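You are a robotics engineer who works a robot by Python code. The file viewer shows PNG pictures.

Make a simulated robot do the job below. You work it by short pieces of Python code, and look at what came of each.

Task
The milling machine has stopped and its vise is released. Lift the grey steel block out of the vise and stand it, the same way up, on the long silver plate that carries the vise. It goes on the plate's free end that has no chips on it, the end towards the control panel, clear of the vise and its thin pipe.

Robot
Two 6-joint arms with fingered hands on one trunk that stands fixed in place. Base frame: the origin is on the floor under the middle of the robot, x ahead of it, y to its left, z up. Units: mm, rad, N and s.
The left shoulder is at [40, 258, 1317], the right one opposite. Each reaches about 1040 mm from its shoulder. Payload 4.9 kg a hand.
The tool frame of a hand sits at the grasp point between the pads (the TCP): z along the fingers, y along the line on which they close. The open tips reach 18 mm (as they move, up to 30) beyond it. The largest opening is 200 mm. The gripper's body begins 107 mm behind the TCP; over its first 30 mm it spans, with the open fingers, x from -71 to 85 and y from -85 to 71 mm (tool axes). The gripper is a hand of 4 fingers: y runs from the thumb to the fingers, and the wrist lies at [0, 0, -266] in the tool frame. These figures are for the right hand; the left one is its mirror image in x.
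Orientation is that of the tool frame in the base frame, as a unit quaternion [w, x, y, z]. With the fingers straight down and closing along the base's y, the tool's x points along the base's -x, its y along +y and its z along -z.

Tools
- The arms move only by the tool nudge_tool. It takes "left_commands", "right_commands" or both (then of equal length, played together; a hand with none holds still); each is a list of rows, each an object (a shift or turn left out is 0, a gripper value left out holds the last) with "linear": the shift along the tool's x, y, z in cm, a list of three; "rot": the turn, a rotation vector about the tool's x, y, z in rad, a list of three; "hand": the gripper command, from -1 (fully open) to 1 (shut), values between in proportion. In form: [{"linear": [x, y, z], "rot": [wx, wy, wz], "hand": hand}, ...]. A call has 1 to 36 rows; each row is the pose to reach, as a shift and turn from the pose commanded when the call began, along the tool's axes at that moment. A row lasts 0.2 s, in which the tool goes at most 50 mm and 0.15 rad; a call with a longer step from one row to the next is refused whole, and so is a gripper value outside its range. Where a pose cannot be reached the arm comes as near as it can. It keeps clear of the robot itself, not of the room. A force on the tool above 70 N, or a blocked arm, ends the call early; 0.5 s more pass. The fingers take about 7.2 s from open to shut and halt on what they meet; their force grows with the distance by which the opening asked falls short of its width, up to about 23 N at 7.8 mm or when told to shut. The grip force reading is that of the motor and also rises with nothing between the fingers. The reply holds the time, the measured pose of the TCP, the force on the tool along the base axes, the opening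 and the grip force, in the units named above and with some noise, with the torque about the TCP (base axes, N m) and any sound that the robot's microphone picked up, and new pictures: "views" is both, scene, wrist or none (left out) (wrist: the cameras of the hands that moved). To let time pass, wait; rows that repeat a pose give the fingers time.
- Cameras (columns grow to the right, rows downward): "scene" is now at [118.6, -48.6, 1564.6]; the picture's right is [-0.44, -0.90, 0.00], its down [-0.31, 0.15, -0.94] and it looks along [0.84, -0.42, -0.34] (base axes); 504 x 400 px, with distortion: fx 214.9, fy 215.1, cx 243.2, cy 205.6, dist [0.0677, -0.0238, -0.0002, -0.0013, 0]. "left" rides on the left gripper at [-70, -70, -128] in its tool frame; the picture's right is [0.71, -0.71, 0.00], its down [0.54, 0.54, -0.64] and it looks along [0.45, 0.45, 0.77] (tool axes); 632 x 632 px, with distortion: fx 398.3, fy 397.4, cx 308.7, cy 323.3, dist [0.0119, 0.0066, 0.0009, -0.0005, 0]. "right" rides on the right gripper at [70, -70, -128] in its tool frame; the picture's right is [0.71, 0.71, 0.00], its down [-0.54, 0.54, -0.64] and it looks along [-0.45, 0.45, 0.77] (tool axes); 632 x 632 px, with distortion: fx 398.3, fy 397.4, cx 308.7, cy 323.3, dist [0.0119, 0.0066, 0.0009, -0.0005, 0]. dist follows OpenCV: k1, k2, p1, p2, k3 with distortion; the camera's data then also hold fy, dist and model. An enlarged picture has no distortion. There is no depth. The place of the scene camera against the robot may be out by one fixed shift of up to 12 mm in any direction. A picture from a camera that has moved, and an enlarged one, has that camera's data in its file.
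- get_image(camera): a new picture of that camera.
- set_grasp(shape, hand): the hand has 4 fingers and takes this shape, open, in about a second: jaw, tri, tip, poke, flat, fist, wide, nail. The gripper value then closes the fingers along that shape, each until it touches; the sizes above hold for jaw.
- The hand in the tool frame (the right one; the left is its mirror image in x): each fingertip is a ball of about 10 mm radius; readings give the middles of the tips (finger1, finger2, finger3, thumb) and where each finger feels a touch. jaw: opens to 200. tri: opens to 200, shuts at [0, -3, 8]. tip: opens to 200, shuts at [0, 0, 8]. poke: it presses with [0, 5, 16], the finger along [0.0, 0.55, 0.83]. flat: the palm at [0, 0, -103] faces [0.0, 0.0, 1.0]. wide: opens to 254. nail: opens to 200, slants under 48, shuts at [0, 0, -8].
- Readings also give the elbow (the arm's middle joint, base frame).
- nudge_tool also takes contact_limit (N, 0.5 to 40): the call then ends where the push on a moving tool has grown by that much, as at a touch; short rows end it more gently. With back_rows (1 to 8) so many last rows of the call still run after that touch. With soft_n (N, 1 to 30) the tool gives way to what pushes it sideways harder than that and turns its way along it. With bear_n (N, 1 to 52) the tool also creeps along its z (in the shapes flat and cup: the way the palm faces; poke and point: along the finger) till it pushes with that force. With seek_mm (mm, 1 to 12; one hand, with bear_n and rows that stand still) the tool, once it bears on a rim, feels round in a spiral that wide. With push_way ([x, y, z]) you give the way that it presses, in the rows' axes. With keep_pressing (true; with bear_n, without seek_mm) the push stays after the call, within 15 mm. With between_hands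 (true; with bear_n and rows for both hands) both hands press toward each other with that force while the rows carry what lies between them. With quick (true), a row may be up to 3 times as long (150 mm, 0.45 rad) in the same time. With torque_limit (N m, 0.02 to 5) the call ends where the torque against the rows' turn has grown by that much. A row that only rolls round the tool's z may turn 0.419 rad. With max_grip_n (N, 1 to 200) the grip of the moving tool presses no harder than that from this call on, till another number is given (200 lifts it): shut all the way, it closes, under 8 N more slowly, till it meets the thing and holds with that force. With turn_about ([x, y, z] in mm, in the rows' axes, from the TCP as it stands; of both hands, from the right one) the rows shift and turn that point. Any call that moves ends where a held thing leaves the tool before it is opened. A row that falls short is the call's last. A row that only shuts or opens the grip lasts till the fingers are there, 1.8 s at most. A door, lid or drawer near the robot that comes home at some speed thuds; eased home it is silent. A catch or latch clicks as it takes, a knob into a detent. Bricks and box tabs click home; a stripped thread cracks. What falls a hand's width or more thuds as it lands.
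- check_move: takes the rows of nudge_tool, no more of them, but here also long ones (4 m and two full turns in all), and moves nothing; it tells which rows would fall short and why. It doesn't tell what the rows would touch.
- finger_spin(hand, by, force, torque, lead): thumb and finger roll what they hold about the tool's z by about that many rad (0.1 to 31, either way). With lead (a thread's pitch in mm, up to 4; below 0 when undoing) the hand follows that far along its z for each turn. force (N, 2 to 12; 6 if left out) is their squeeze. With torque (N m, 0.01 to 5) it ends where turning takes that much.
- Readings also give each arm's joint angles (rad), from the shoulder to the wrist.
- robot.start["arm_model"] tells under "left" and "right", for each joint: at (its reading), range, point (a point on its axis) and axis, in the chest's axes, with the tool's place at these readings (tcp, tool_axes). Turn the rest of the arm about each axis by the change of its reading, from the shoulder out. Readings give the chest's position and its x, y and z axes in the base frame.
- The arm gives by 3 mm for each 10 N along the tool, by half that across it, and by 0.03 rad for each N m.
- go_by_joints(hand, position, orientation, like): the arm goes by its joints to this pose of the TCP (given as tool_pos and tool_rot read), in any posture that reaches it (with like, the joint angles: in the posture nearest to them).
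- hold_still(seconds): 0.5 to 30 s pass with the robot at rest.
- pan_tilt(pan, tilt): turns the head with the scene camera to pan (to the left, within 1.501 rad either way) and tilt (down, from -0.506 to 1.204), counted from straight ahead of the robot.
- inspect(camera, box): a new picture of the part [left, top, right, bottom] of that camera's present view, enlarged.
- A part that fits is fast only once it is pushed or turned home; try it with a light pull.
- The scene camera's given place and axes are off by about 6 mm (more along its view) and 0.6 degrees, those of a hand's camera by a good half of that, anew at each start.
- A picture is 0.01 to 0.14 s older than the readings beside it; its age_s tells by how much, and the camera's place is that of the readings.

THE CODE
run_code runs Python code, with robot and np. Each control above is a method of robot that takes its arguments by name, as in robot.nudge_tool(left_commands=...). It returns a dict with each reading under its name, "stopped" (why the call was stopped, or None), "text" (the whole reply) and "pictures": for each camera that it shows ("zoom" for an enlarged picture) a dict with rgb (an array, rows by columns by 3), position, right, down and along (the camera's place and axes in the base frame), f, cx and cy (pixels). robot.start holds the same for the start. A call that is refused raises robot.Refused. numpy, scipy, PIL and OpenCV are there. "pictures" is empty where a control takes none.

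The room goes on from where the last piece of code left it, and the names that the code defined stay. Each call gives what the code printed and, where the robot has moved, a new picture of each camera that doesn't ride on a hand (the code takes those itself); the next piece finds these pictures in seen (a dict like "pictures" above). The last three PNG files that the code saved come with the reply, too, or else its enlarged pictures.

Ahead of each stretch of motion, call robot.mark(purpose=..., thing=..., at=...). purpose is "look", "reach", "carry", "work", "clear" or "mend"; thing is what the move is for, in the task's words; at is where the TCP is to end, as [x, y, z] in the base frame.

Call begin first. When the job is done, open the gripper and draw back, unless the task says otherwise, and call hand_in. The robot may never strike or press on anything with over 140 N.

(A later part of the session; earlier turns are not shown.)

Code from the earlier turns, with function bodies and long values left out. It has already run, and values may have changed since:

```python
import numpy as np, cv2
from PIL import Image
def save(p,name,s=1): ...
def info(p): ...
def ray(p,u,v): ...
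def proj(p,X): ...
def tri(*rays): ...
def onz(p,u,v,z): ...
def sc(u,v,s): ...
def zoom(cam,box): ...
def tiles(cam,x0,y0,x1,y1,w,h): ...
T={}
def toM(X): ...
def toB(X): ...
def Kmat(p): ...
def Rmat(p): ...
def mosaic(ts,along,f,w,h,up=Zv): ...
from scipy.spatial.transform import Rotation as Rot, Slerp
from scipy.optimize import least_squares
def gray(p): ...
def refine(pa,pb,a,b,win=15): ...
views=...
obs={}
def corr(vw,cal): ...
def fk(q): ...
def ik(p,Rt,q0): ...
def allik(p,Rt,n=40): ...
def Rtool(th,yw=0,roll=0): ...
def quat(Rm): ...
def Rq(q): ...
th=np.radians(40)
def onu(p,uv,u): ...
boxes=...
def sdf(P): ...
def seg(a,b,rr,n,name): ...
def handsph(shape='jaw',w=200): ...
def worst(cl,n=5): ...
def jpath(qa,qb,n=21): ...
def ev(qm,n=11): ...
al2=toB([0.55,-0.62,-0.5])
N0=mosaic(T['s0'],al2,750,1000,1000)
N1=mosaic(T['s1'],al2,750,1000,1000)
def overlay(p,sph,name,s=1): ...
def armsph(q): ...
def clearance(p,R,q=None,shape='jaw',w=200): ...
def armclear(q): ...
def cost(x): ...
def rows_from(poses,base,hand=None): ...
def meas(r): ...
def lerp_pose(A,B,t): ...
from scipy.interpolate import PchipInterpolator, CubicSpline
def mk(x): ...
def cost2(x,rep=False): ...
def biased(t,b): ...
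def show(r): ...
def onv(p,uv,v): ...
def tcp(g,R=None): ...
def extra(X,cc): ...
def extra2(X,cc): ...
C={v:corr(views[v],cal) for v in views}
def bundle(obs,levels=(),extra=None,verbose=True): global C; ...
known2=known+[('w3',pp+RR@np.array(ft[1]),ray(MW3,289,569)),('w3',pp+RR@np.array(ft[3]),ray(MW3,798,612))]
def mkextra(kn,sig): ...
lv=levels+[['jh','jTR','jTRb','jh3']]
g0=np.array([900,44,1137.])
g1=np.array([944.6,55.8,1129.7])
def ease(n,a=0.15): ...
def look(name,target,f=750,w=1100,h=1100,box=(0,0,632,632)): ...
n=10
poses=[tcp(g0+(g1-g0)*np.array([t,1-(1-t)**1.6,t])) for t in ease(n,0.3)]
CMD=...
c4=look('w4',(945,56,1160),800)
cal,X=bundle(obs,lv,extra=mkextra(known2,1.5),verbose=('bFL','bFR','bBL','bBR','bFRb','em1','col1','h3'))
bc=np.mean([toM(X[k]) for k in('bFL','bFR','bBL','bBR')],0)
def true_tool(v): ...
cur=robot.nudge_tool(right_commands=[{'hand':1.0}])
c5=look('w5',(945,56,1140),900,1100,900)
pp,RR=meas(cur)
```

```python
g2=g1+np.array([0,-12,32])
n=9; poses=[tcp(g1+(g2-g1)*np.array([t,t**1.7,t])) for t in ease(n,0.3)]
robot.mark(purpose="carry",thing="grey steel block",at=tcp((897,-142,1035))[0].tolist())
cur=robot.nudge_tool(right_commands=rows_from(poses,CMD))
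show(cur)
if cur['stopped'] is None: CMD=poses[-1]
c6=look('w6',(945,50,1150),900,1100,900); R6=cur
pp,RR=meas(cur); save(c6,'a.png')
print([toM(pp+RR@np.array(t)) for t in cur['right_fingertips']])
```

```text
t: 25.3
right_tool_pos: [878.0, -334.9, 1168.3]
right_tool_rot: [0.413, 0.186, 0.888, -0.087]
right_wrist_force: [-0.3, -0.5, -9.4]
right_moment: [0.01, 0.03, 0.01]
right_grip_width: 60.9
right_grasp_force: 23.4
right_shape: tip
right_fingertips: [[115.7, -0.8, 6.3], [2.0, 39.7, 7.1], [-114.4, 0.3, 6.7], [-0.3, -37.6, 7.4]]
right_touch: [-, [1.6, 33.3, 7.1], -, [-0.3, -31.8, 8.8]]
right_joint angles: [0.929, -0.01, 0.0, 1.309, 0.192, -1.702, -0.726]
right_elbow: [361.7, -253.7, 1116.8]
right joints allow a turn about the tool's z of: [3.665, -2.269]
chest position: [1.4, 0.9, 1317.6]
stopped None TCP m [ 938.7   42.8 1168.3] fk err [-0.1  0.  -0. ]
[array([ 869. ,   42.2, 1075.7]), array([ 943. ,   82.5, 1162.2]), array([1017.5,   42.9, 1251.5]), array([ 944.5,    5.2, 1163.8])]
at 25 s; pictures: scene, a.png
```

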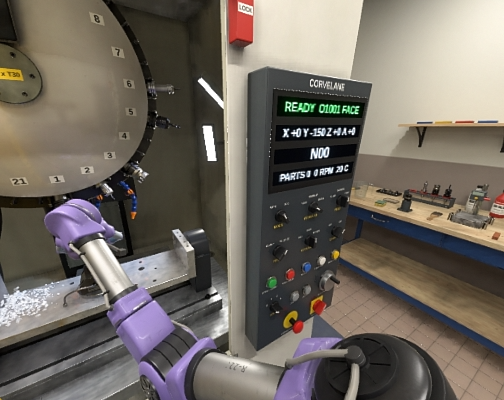

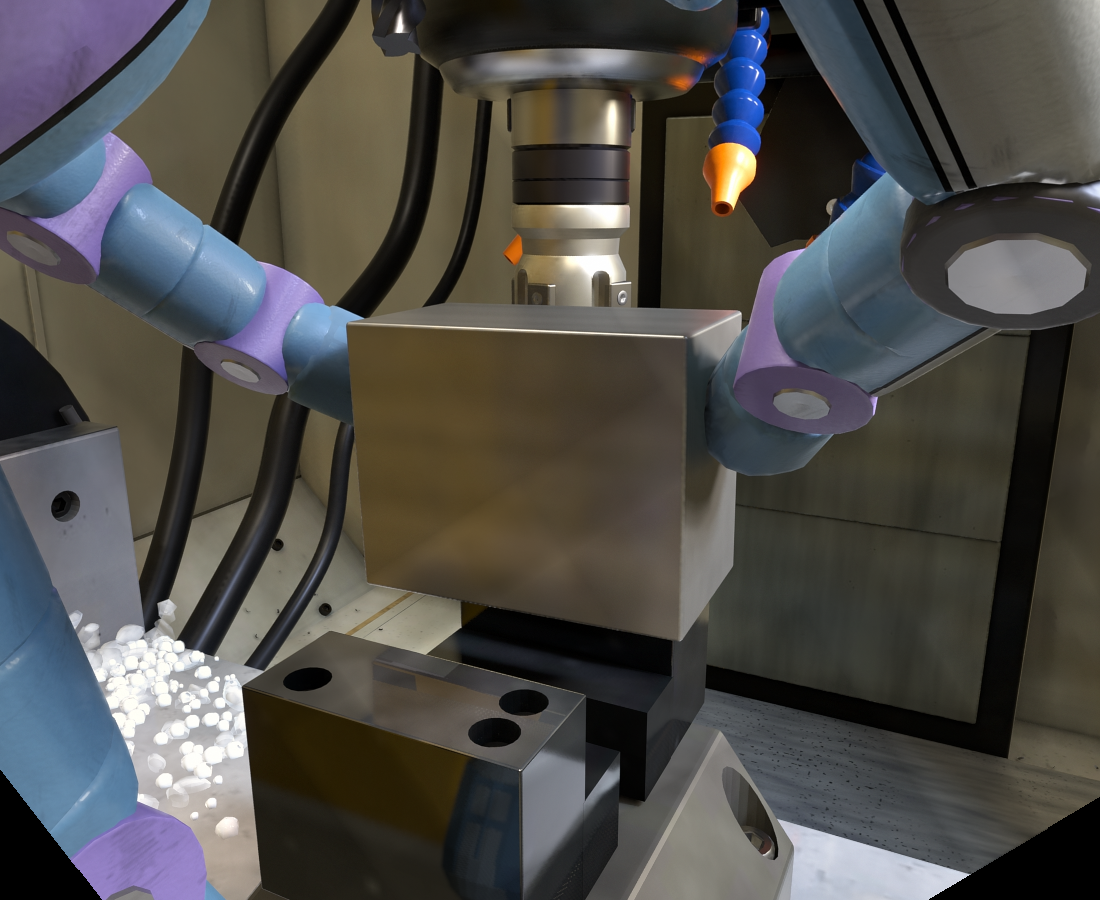

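```python
Wn=robot.get_image(camera='right'); print(Wn['text'][:200]); Wn=Wn['pictures']['right']; Wo=views['w6'][2]
Image.fromarray(np.hstack([Wo['rgb'],Wn['rgb']])).save('a.png')
hb=np.array([17.7,32.4,25.75])
def blockpose(c_,uvs,c0):
    sg={'tFL':(-1,1,1),'tFR':(-1,-1,1),'tBL':(1,1,1),'tBR':(1,-1,1),'bFL':(-1,1,-1),'bFR':(-1,-1,-1),'bBR':(1,-1,-1),'bBL':(1,1,-1)}
    Pm=np.array([np.array(sg[k])*hb for k in uvs]); uv=np.array(list(uvs.values()),float)
    s=least_squares(lambda x:(proj(c_,toB(x[:3]+Rot.from_rotvec(x[3:]).apply(Pm)))-uv).ravel(),np.r_[c0,0,0,0],x_scale=[1,1,1,.01,.01,.01])
    return s.x[:3],s.x[3:],np.abs(s.fun).max()
cb,rb,e=blockpose(c6,{'tFL':(347,322),'tFR':(686,337),'tBL':(447,303),'tBR':(742,311),'bFL':(368,583),'bFR':(680,641),'bBR':(733,565)},[945,44,1150]); print('held',cb,np.degrees(rb),e)
cb5,rb5,e=blockpose(c5,{'tFL':(320,417),'tFR':(656,436),'tBL':(421,400),'tBR':(711,413),'bFR':(651,746),'bBR':(705,668)},[945,56,1120]); print('in vise',cb5,np.degrees(rb5),e)
pp,RR=meas(cur); cw=corr((Wn,'right',Wn),cal)
def ontoolx(c_,uv,x):
    o,d=ray(c_,*uv); o=RR.T@(o-pp); d=RR.T@d; return o+d*(x-o[0])/d[0]
print('thumb joints',ontoolx(c6,(1016,276),15),ontoolx(c6,(902,260),15),ontoolx(c6,(802,404),13),ontoolx(c6,(876,412),13))
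zp=X['h1'][2]; print('zp',zp)
print('front edge',[toM(onz(C['s0'],*uv,zp)) for uv in[(43,835),(420,806.5),(640,790),(800,778)]],[toM(onz(C['s1'],*uv,zp)) for uv in[(20,820),(400,792),(700,770)]])
print('side plate inner',toM(onz(C['s0'],737,633,zp)),toM(onz(C['s0'],743,535,1100)),toM(onz(C['s0'],811,661,1100)))
```

```text
taken
held [ 943.8   44.8 1150.8] [-1.1 -0.5  1.5] 1.3411564848502167
in vise [ 944.3   57.3 1121.2] [ 0.1 -0.2  0.7] 0.6251242728416173
thumb joints [ 15.  -74.7 -51.7] [ 15.  -64.8 -53.8] [ 13.  -50.9 -18.8] [ 13.  -60.4 -18.5]
zp 998.2105334603808
front edge [array([837.5, 311.1, 998.2]), array([841.1,  48.4, 998.2]), array([ 843.1, -114. ,  998.2]), array([ 844.6, -236.7,  998.2])] [array([838.4, 284.4, 998.2]), array([841.3,  16. , 998.2]), array([ 843.7, -210. ,  998.2])]
side plate inner [1061.6 -236.1  998.2] [1058.4 -235.3 1100. ] [ 846.9 -237.7 1100. ]
at 25 s; pictures: a.png
```

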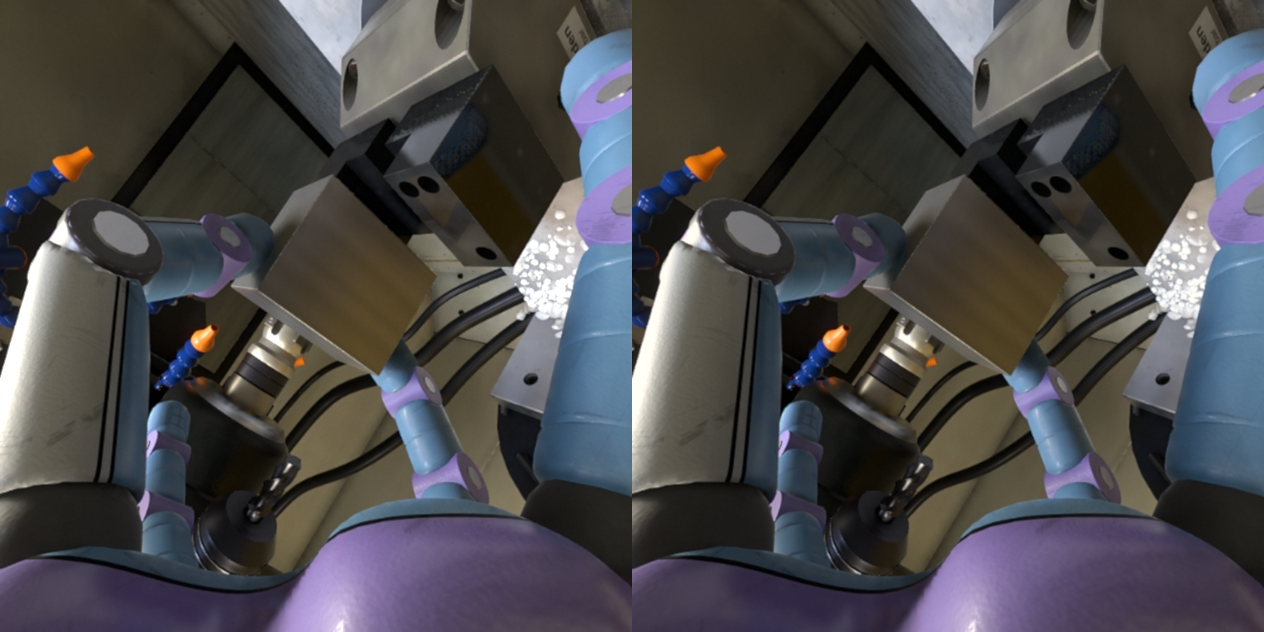

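```python
def handsph(shape='tip',w=60):
    s=seg([0,0,-266],[0,0,-215],48,3,'wrist')+seg([0,0,-210],[0,0,-160],36,3,'flange')
    for a in np.arange(8)*np.pi/4: s+=[(np.array([50*np.cos(a),50*np.sin(a),-130]),30,'palm')]
    s+=seg([45,-45,-135],[76,-76,-137],22,3,'cam')
    for nm,d in {'f1':(1,0),'f2':(0,1),'f3':(-1,0),'th':(0,-1)}.items():
        d=np.array([*d,0.]); e=np.array([0,0,1.])
        if nm in('f1','f3'):
            tip,mid=(115*d+6.5*e,88*d-52*e) if shape=='shut' else (146*d-13*e,102*d-66*e)
        else: tip=(w/2+10)*d+8*e; mid=(75+(w-57)*0.28)*d-52*e
        s+=seg(54*d-118*e,mid,14,7,nm)+seg(mid,tip,13,8,nm)[:-1]+[(tip,11,nm)]
    return s
boxes['plate']=([843,-262,972],[1064,336,998.5]); boxes['sideR']=([844,-264,972],[1064,-236,1100])
YW=-0.08
way=np.array([g2,(930,-15,1163),(905,-85,1145),(889,-125,1105),(892,-133,1064),(898,-133,1043)],float)
sw=np.r_[0,np.cumsum(np.linalg.norm(np.diff(way,axis=0),axis=1))]; cs=CubicSpline(sw/sw[-1],way,bc_type='natural')
sm=lambda t:t*t*(3-2*t)
ts=ease(22,0.25); carry=[tcp(cs(t),Rtool(th,YW*sm(min(1,t/0.8)))) for t in ts]
qq=np.array(cur['right_joint angles']); cl=[]; bl=[]
grid=np.array([(a,b,c) for a in np.linspace(-1,1,5) for b in np.linspace(-1,1,9) for c in(-1,0,1)])*hb+[0,0.5,-11.4]
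for t,P_ in zip(ts,carry):
    qq,e=ik(*P_,qq); cl.append(clearance(*P_,qq,'shut',57))
    Pb=cs(t)+Rot.from_euler('z',YW*sm(min(1,t/0.8))).apply(grid); bl.append({k:(round(float(d.min()),1),'block') for k,d in sdf(Pb).items()})
print(sw[-1],worst(cl,9)); print(worst(bl,6)); print(qq.round(2).tolist())
P_=tcp((898,-133,1034),Rtool(th,YW)); print(worst([clearance(*P_,ik(*P_,qq)[0],'tip',86)],6))
print(robot.check_move(right_commands=rows_from(carry+[P_],CMD))['text'])
```

```text
259.58704433686916 [('plate', (12.0, 'f1', 20)), ('jawF', (14.9, 'f1', 0)), ('vise2', (15.0, 'f1', 0)), ('sideR', (17.8, 'th', 18)), ('col1', (20.5, 'f3', 0)), ('wallR', (23.5, 'fore1', 16)), ('pipeR', (23.6, 'f1', 3)), ('pipeL', (26.1, 'f1', 0)), ('vise', (26.2, 'f1', 0))]
[('plate', (7.4, 'block', 21)), ('jawF', (9.7, 'block', 0)), ('jawB', (9.9, 'block', 0)), ('pipeR', (39.8, 'block', 18)), ('em1', (51.3, 'block', 0)), ('vise2', (52.7, 'block', 0))]
[0.5, 0.34, 0.0, 1.67, 0.45, -1.65, -0.63]
[('sideR', (9.8, 'th', 0)), ('pipeR', (21.5, 'f2', 0)), ('plate', (24.5, 'f2', 0)), ('wallR', (28.3, 'fore1', 0)), ('table', (39.7, 'f1', 0)), ('panel', (41.1, 'fore1', 0))]
every row is in reach
right fingertips at the last pose, as now bent (base frame): [[703.0, -444.0, 947.0], [787.0, -444.0, 1034.0], [834.0, -514.0, 1124.0], [752.0, -514.0, 1035.0]]
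at 25 s; pictures: scene
```

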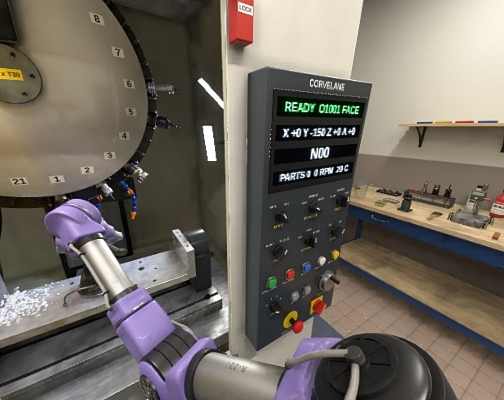

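```python
way=np.array([g2,(930,-15,1163),(904,-85,1145),(887,-125,1105),(889,-133,1064),(896,-133,1044.5)],float)
sw=np.r_[0,np.cumsum(np.linalg.norm(np.diff(way,axis=0),axis=1))]; cs=CubicSpline(sw/sw[-1],way,bc_type='natural')
carry=[tcp(cs(t),Rtool(th,YW*sm(min(1,t/0.8)))) for t in ts]; Rp=Rtool(th,YW)
robot.mark(purpose="carry",thing="grey steel block",at=tcp((896,-133,1035),Rp)[0].tolist())
cur=robot.nudge_tool(right_commands=rows_from(carry,CMD))
show(cur)
if cur['stopped'] is None: CMD=carry[-1]
c7=look('w7',(890,-125,1025),650,1100,1000); R7=cur
pp,RR=meas(cur); save(c7,'a.png'); save(zoom('scene',[90,190,270,340]),'b.png',2)
print([toM(pp+RR@np.array(t)) for t in cur['right_fingertips']])
```

```text
t: 30.0
right_tool_pos: [762.8, -476.5, 1049.2]
right_tool_rot: [0.411, 0.219, 0.879, -0.101]
right_wrist_force: [-0.2, -0.3, -9.1]
right_moment: [0.01, 0.1, 0.01]
right_grip_width: 60.5
right_grasp_force: 22.8
right_shape: tip
right_fingertips: [[115.7, -0.8, 6.3], [-0.4, 40.3, 8.0], [-114.4, 0.3, 6.7], [-0.3, -37.6, 7.4]]
right_touch: [-, [-0.6, 33.7, 8.7], -, [0.6, -31.0, 8.5]]
right_joint angles: [0.496, 0.346, 0.0, 1.677, 0.461, -1.653, -0.632]
right_elbow: [238.0, -385.7, 1020.2]
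right joints allow a turn about the tool's z of: [3.491, -2.269]
chest position: [1.2, 0.8, 1317.6]
stopped None TCP m [ 889.5 -132.9 1049.2] fk err [ 0.3 -0.2  1. ]
[array([ 820.3, -128.2,  956.4]), array([ 899. ,  -93.3, 1044.5]), array([ 967.8, -138.9, 1132.6]), array([ 892.5, -170.9, 1044.6])]
at 30 s; pictures: scene, a.png, b.png
```

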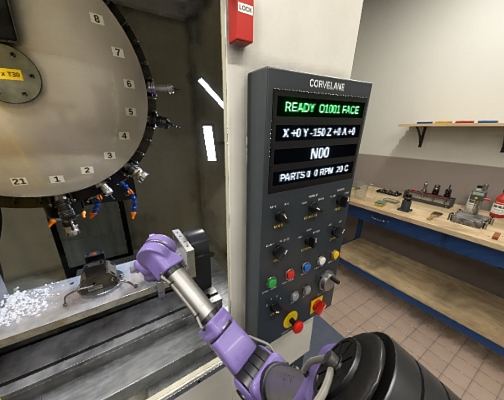

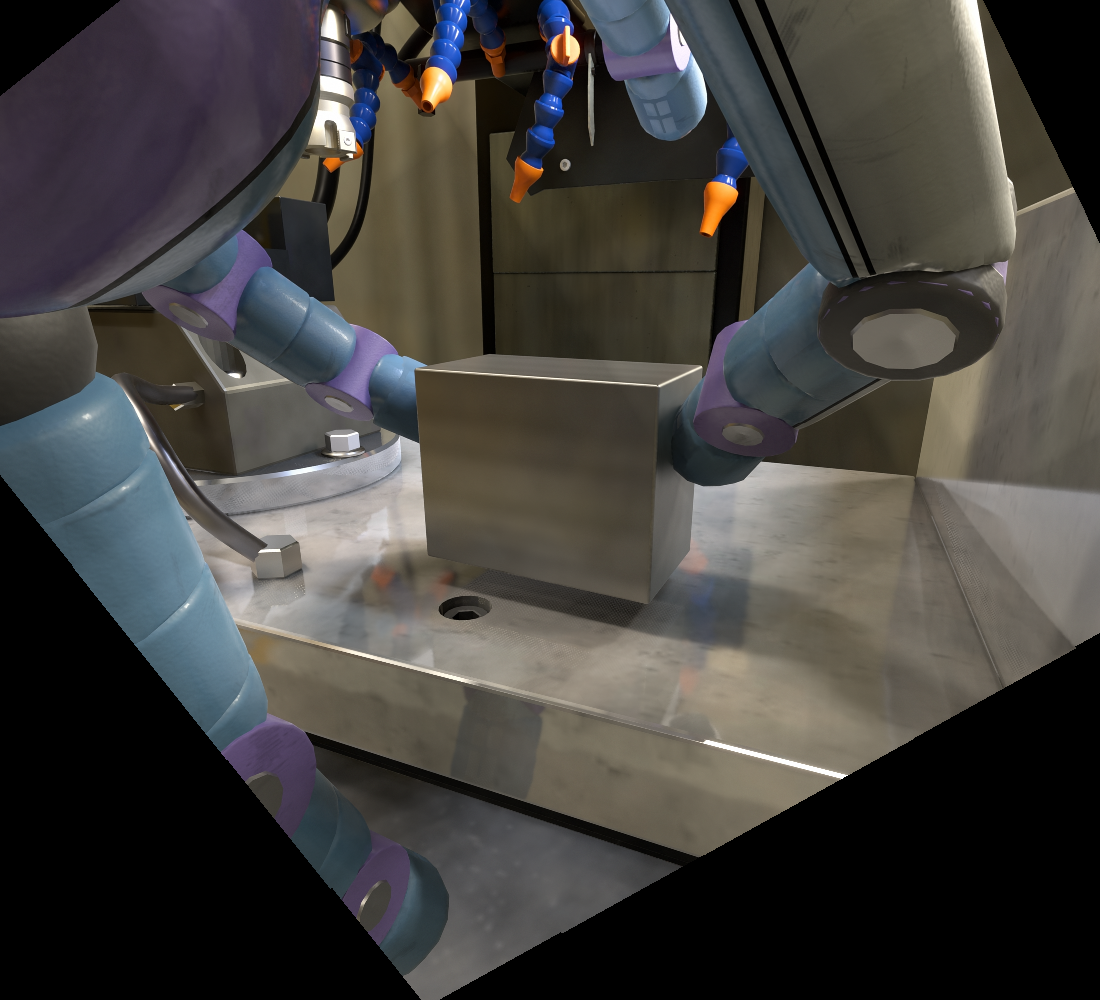

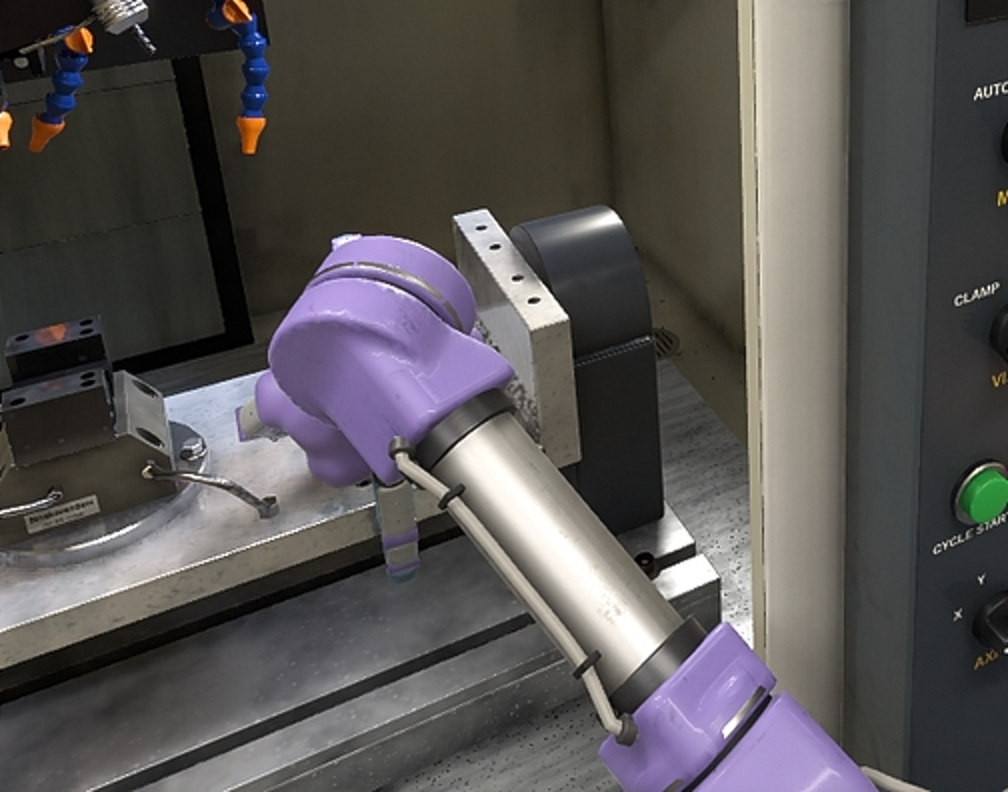

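```python
cb,rb,e=blockpose(c7,{'tFL':(415,370),'tFR':(658,386.5),'tBL':(492,354),'tBR':(702,366),'bFL':(428,554),'bFR':(648,604),'bBR':(690,548)},[896,-133,1033]); print('held',cb,np.degrees(rb),e,'gap',cb[2]-hb[2]-zp)
print('h3',toM(onz(c7,465,608,zp)),'edge',toM(onz(c7,240,622,zp)),toM(onz(c7,845,775,zp)))
gap=cb[2]-hb[2]-zp
assert 4<gap<14
g3=way[-1]; dz=np.r_[2,4,np.arange(5.4,gap+5,1.3)]
down=[tcp(g3+[min(3,d*0.6),0,-d],Rp) for d in dz]
robot.mark(purpose="carry",thing="grey steel block",at=tcp(g3+[3,0,-gap],Rp)[0].tolist())
cur=robot.nudge_tool(right_commands=rows_from(down,CMD),contact_limit=6)
show(cur)
c8=look('w8',(890,-125,1020),800,1100,900)
pp,RR=meas(cur); save(c8,'a.png'); print('G',toM(pp+RR@[0,0,8]))
```

```text
held [ 896.8 -129.5 1033.4] [ 0.2 -1.5 -4.3] 1.9546318298873757 gap 9.44599196512047
h3 [ 872.8 -112.5  998.2] edge [843.6 -64.  998.2] [ 844.9 -204.7  998.2]
t: 32.5
right_tool_pos: [765.7, -476.1, 1041.1]
right_tool_rot: [0.41, 0.219, 0.88, -0.103]
right_wrist_force: [-0.5, -0.8, -4.4]
right_moment: [-0.1, 0.09, 0.04]
right_grip_width: 60.7
right_grasp_force: 23.2
right_shape: tip
right_fingertips: [[115.7, -0.8, 6.3], [-1.5, 39.9, 8.1], [-114.4, 0.3, 6.7], [-0.3, -37.6, 7.4]]
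right_touch: [-, [-1.3, 33.0, 8.9], -, [-0.1, -32.3, 8.5]]
right_joint angles: [0.489, 0.34, 0.0, 1.66, 0.442, -1.625, -0.644]
right_elbow: [233.1, -383.2, 1023.4]
right joints allow a turn about the tool's z of: [3.491, -2.269]
chest position: [1.2, 0.9, 1317.6]
stopped in row 9 (right hand): the force on the tool changed by as much as was asked; the commanded pose now lies on the row's line, as far along as the tool got
stopped stopped in row 9 (right hand): the force on the tool changed by as much as was asked; the commanded pose now lies on the row's line, as far along as the tool got TCP m [ 892.  -131.4 1041.1] fk err [-0.3 -1.  -1.3]
G [ 898.1 -131.9 1036. ]
at 32 s; pictures: scene, a.png
```

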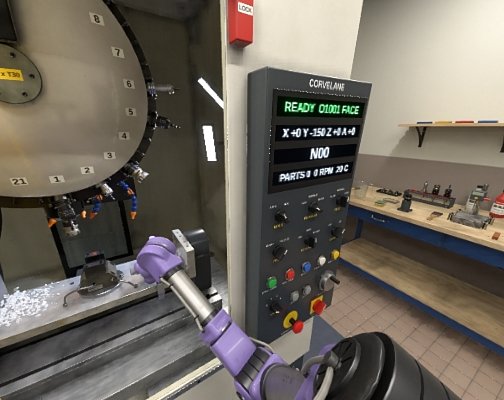

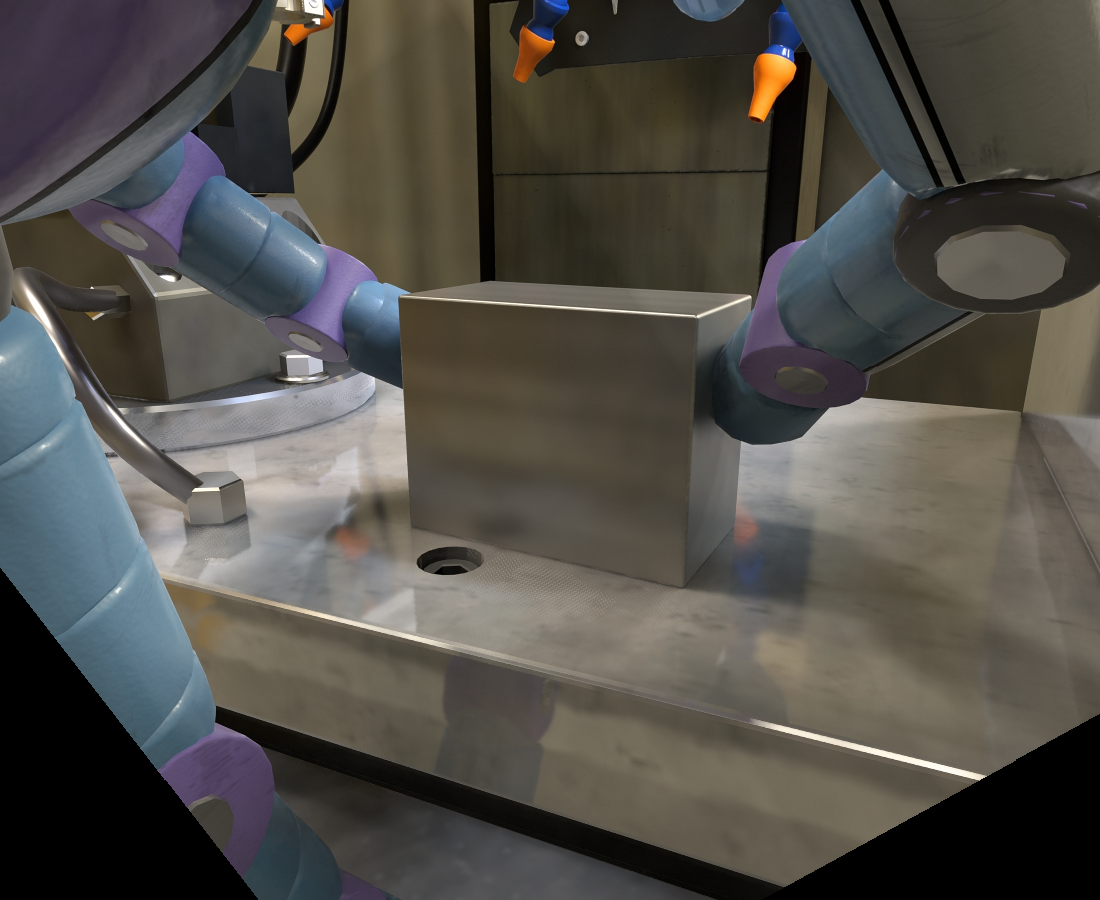

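```python
cb,rb,e=blockpose(c8,{'tFL':(398,295),'tFR':(697,317),'tBL':(492,281),'tBR':(751,295),'bFL':(412,526),'bFR':(684,588),'bBR':(736,525)},[898,-133,1024]); print('block',cb,np.degrees(rb),e,'gap',cb[2]-hb[2]-zp)
assert abs(cb[2]-hb[2]-zp)<3.5 and np.abs(np.degrees(rb[:2])).max()<3
CMD=(meas(cur)[0],Rp); P_=(CMD[0]+[0,0,-1.2],Rp)
robot.mark(purpose="clear",thing="grey steel block",at=P_[0].tolist())
cur=robot.nudge_tool(right_commands=rows_from([P_,P_],CMD,[None,0.14])); CMD=P_
show(cur)
c9=look('w9',(890,-125,1020),800,1100,900); save(c9,'a.png')
```

```text
block [ 898.7 -131.5 1025.9] [ 0.  -0.2 -4.4] 1.76583434326119 gap 1.985201138452453
t: 34.1
right_tool_pos: [765.9, -477.4, 1039.9]
right_tool_rot: [0.411, 0.218, 0.879, -0.101]
right_wrist_force: [-0.2, -0.6, 0.2]
right_moment: [-0.01, 0.0, 0.03]
right_grip_width: 87.3
right_grasp_force: 0.1
right_shape: tip
right_fingertips: [[143.4, 0.4, -10.2], [0.2, 53.2, 7.8], [-140.7, 0.1, -9.5], [0.3, -52.9, 8.8]]
right_joint angles: [0.487, 0.342, 0.0, 1.66, 0.442, -1.618, -0.642]
right_elbow: [234.2, -382.9, 1019.7]
right joints allow a turn about the tool's z of: [3.491, -2.269]
chest position: [0.9, 1.1, 1317.6]
stopped None TCP m [ 892.7 -132.5 1039.9] fk err [-0.1  0.  -0.4]
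at 34 s; pictures: scene, a.png
```

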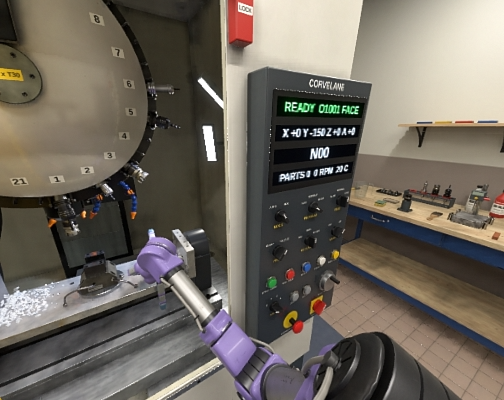

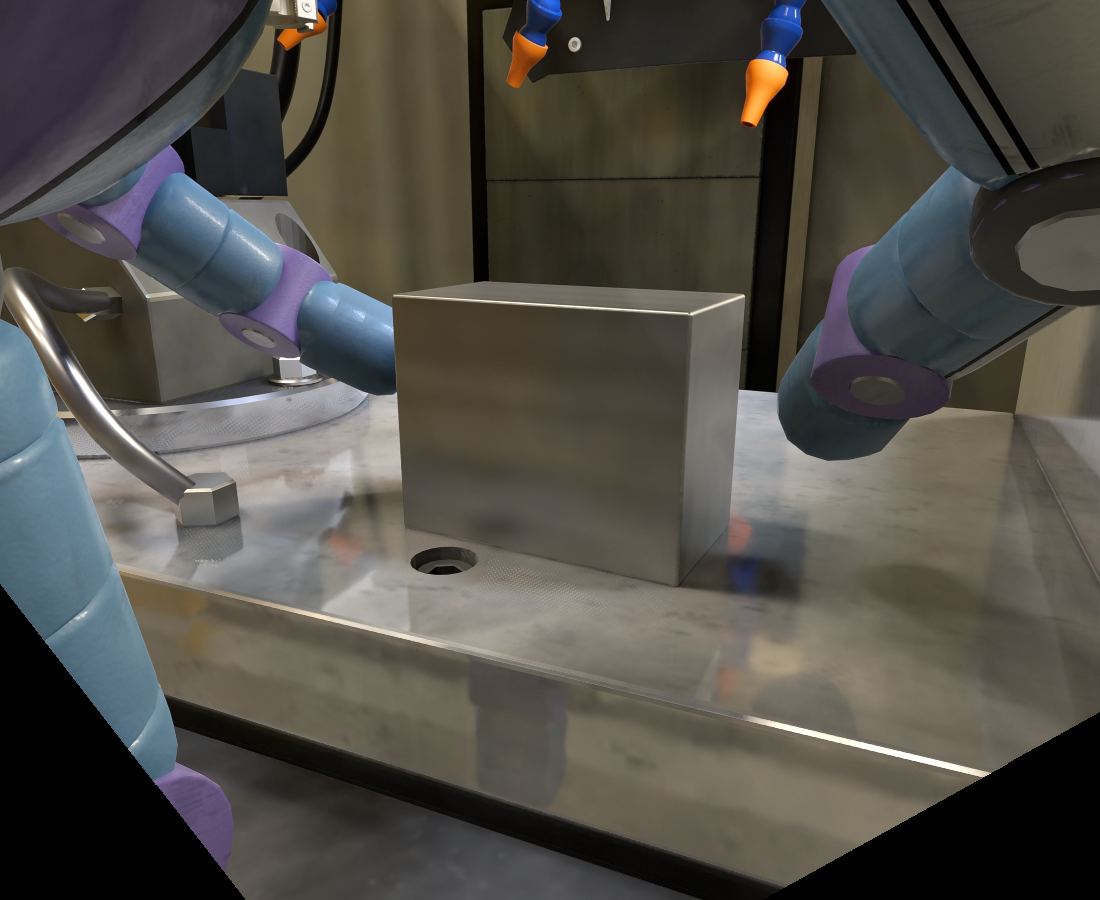

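```python
gs=toM(CMD[0]+Rp@[0,0,8]); zt_=toM(Rp[:,2]); bk=np.array([-np.cos(YW),-np.sin(YW),0.5])
way=np.array([gs,gs+30*bk,gs+60*bk+[0,2,-2],(765,-92,1080),(690,-45,1080)],float)
sw=np.r_[0,np.cumsum(np.linalg.norm(np.diff(way,axis=0),axis=1))]; cs=CubicSpline(sw/sw[-1],way,bc_type='natural')
ts=ease(24,0.25); back=[]; hands=[]
for t in ts:
    a=sm(max(0,(t-0.2)/0.8)); back.append(tcp(cs(t),Rtool(th-a*np.radians(12),YW+a*0.17))); hands.append(-1.0 if t>0.26 else None)
qq=np.array(cur['right_joint angles']); cl=[]; w_=86
for P_,h_ in zip(back,hands):
    if h_ is not None: w_=min(200,w_+7)
    qq,e=ik(*P_,qq); cl.append(clearance(*P_,qq,'tip',w_))
wl=worst(cl,6); print(wl,qq.round(2).tolist())
chk=robot.check_move(right_commands=rows_from(back,CMD))['text']; print(chk)
assert wl[0][1][0]>7 and chk.startswith('every row')
robot.mark(purpose="clear",thing="grey steel block",at=back[-1][0].tolist())
cur=robot.nudge_tool(right_commands=rows_from(back,CMD,hands)); CMD=back[-1]
show(cur)
```

```text
[('sideR', (11.0, 'th', 0)), ('pipeR', (21.7, 'f2', 0)), ('plate', (25.9, 'f2', 0)), ('wallR', (29.3, 'fore1', 0)), ('table', (41.1, 'f1', 0)), ('panel', (42.3, 'fore1', 0))] [0.03, -0.15, 0.0, 2.34, 0.08, -1.53, -1.0]
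every row is in reach
right fingertips at the last pose, as now bent (base frame): [[536.0, -292.0, 962.0], [632.0, -267.0, 1080.0], [664.0, -334.0, 1212.0], [598.0, -368.0, 1080.0]]
t: 39.1
right_tool_pos: [607.3, -316.0, 1084.2]
right_tool_rot: [0.508, 0.137, 0.847, -0.083]
right_wrist_force: [0.3, 0.1, -0.1]
right_moment: [-0.02, -0.01, -0.01]
right_grip_width: 199.2
right_grasp_force: 0.0
right_shape: tip
right_fingertips: [[143.4, 0.4, -10.2], [-0.2, 109.9, 8.6], [-145.1, -0.1, -13.4], [-0.4, -108.0, 8.5]]
right_joint angles: [0.033, -0.134, 0.0, 2.339, 0.086, -1.538, -0.984]
right_elbow: [82.9, -207.6, 945.6]
right joints allow a turn about the tool's z of: [3.84, -1.92]
chest position: [0.8, 1.1, 1317.6]
stopped None TCP m [ 682.9  -47.7 1084.2] fk err [ 0.9 -0.3 -0.9]
at 39 s; pictures: scene
```

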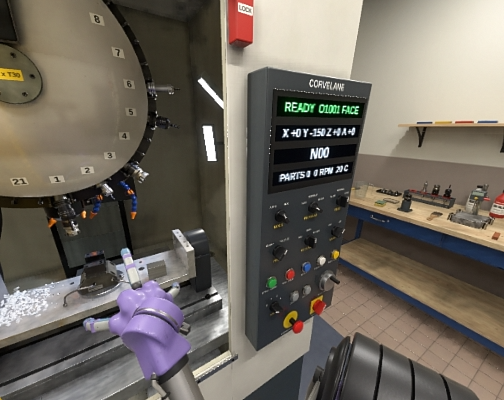

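```python
F1=zoom('scene',[55,215,205,330]); save(F1,'a.png',2.2)
cA=look('wA',(899,-90,1040),1100,1000,800); save(cA,'b.png')
Tn=tiles('scene',235,120,370,350,126,100); Nn=mosaic(Tn,al2,750,1000,1000)
Image.fromarray(np.hstack([N0['rgb'][180:820,380:680],N1['rgb'][180:820,320:680],Nn['rgb'][180:820,320:680]])).resize((1428,896),Image.BICUBIC).save('c.png')
```

```text
at 39 s; pictures: a.png, b.png, c.png
```

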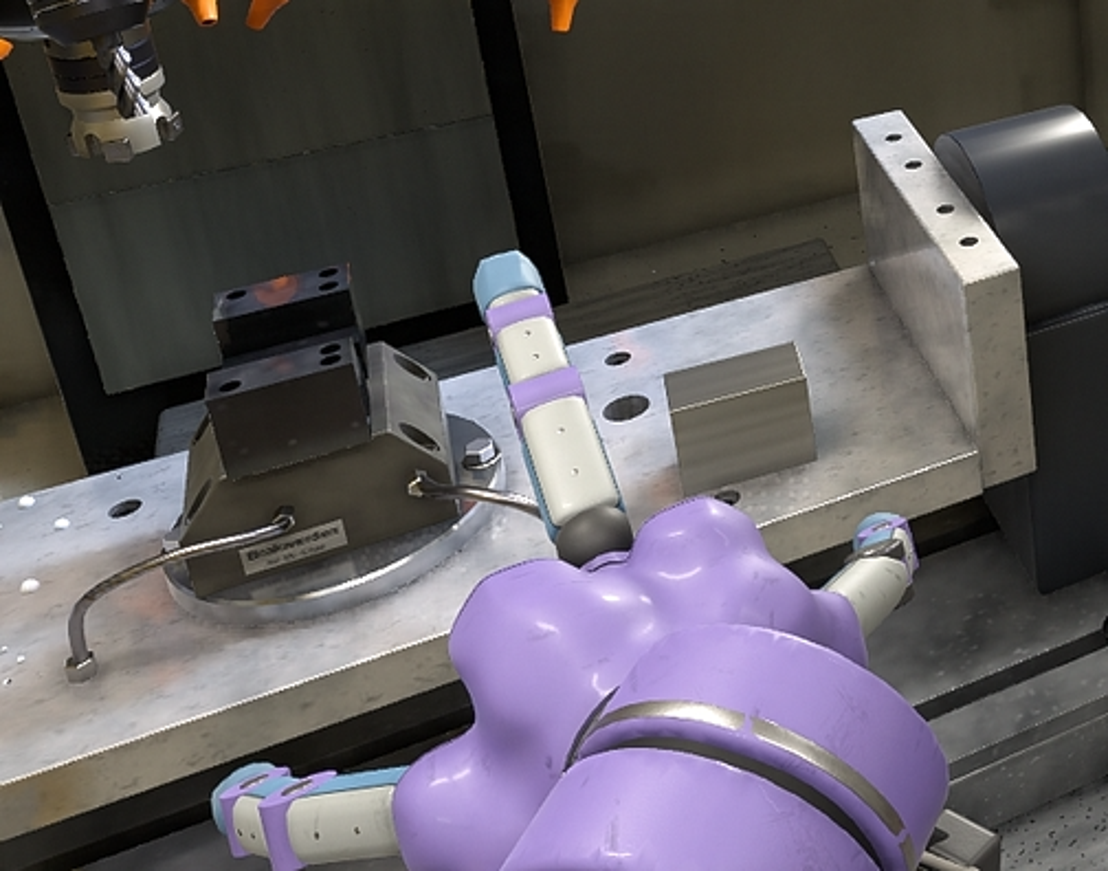

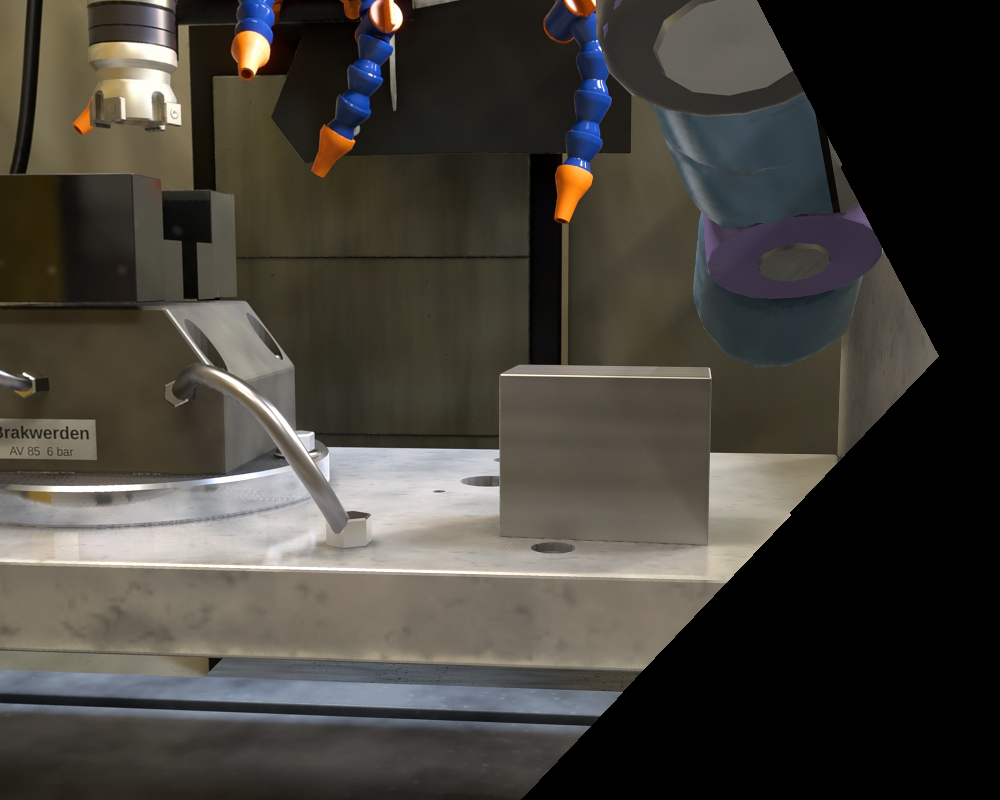

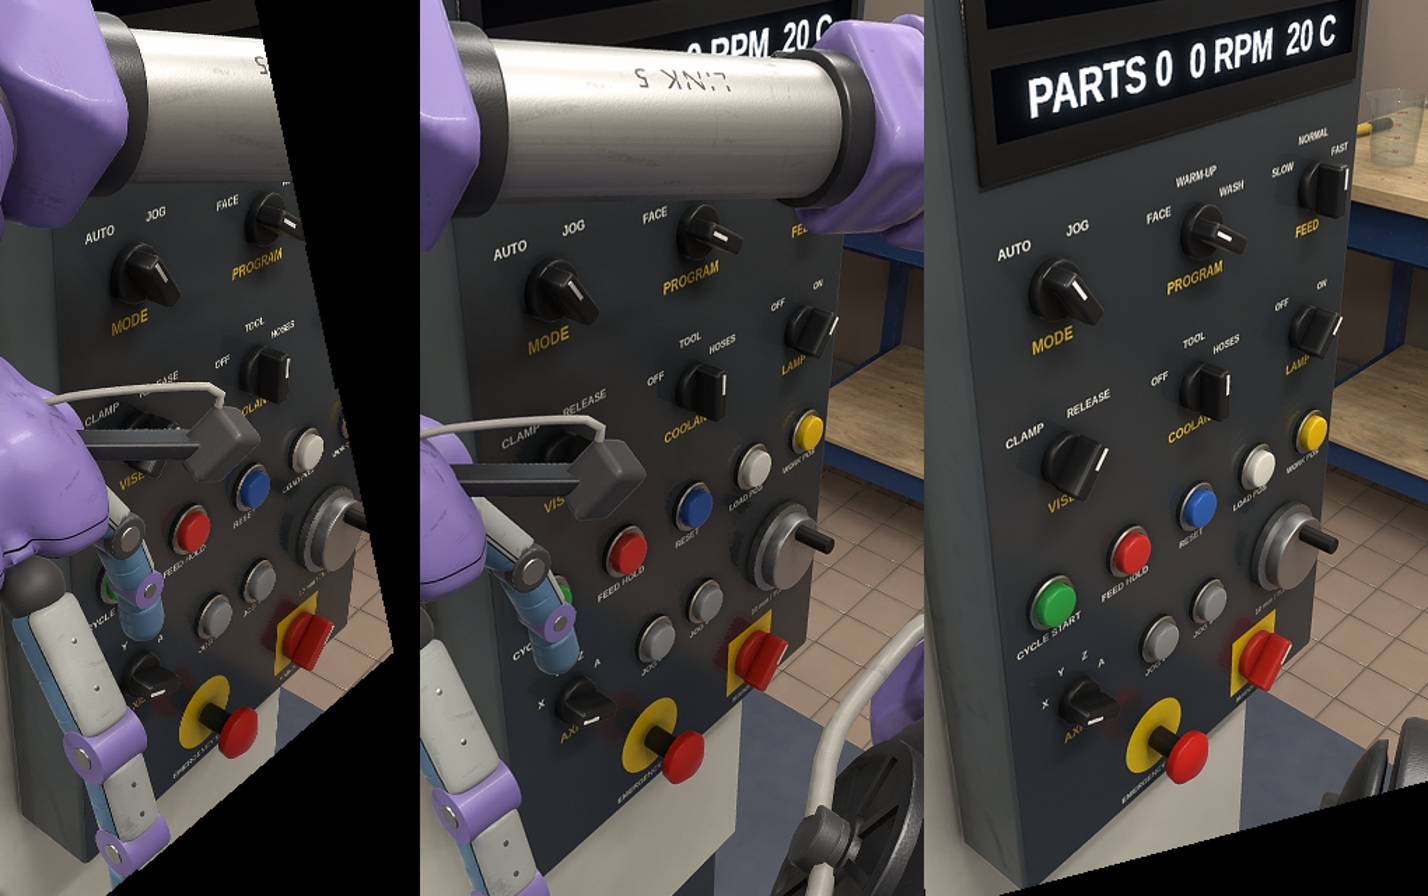

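Request:
hand_in()

```text
Handed in.
```

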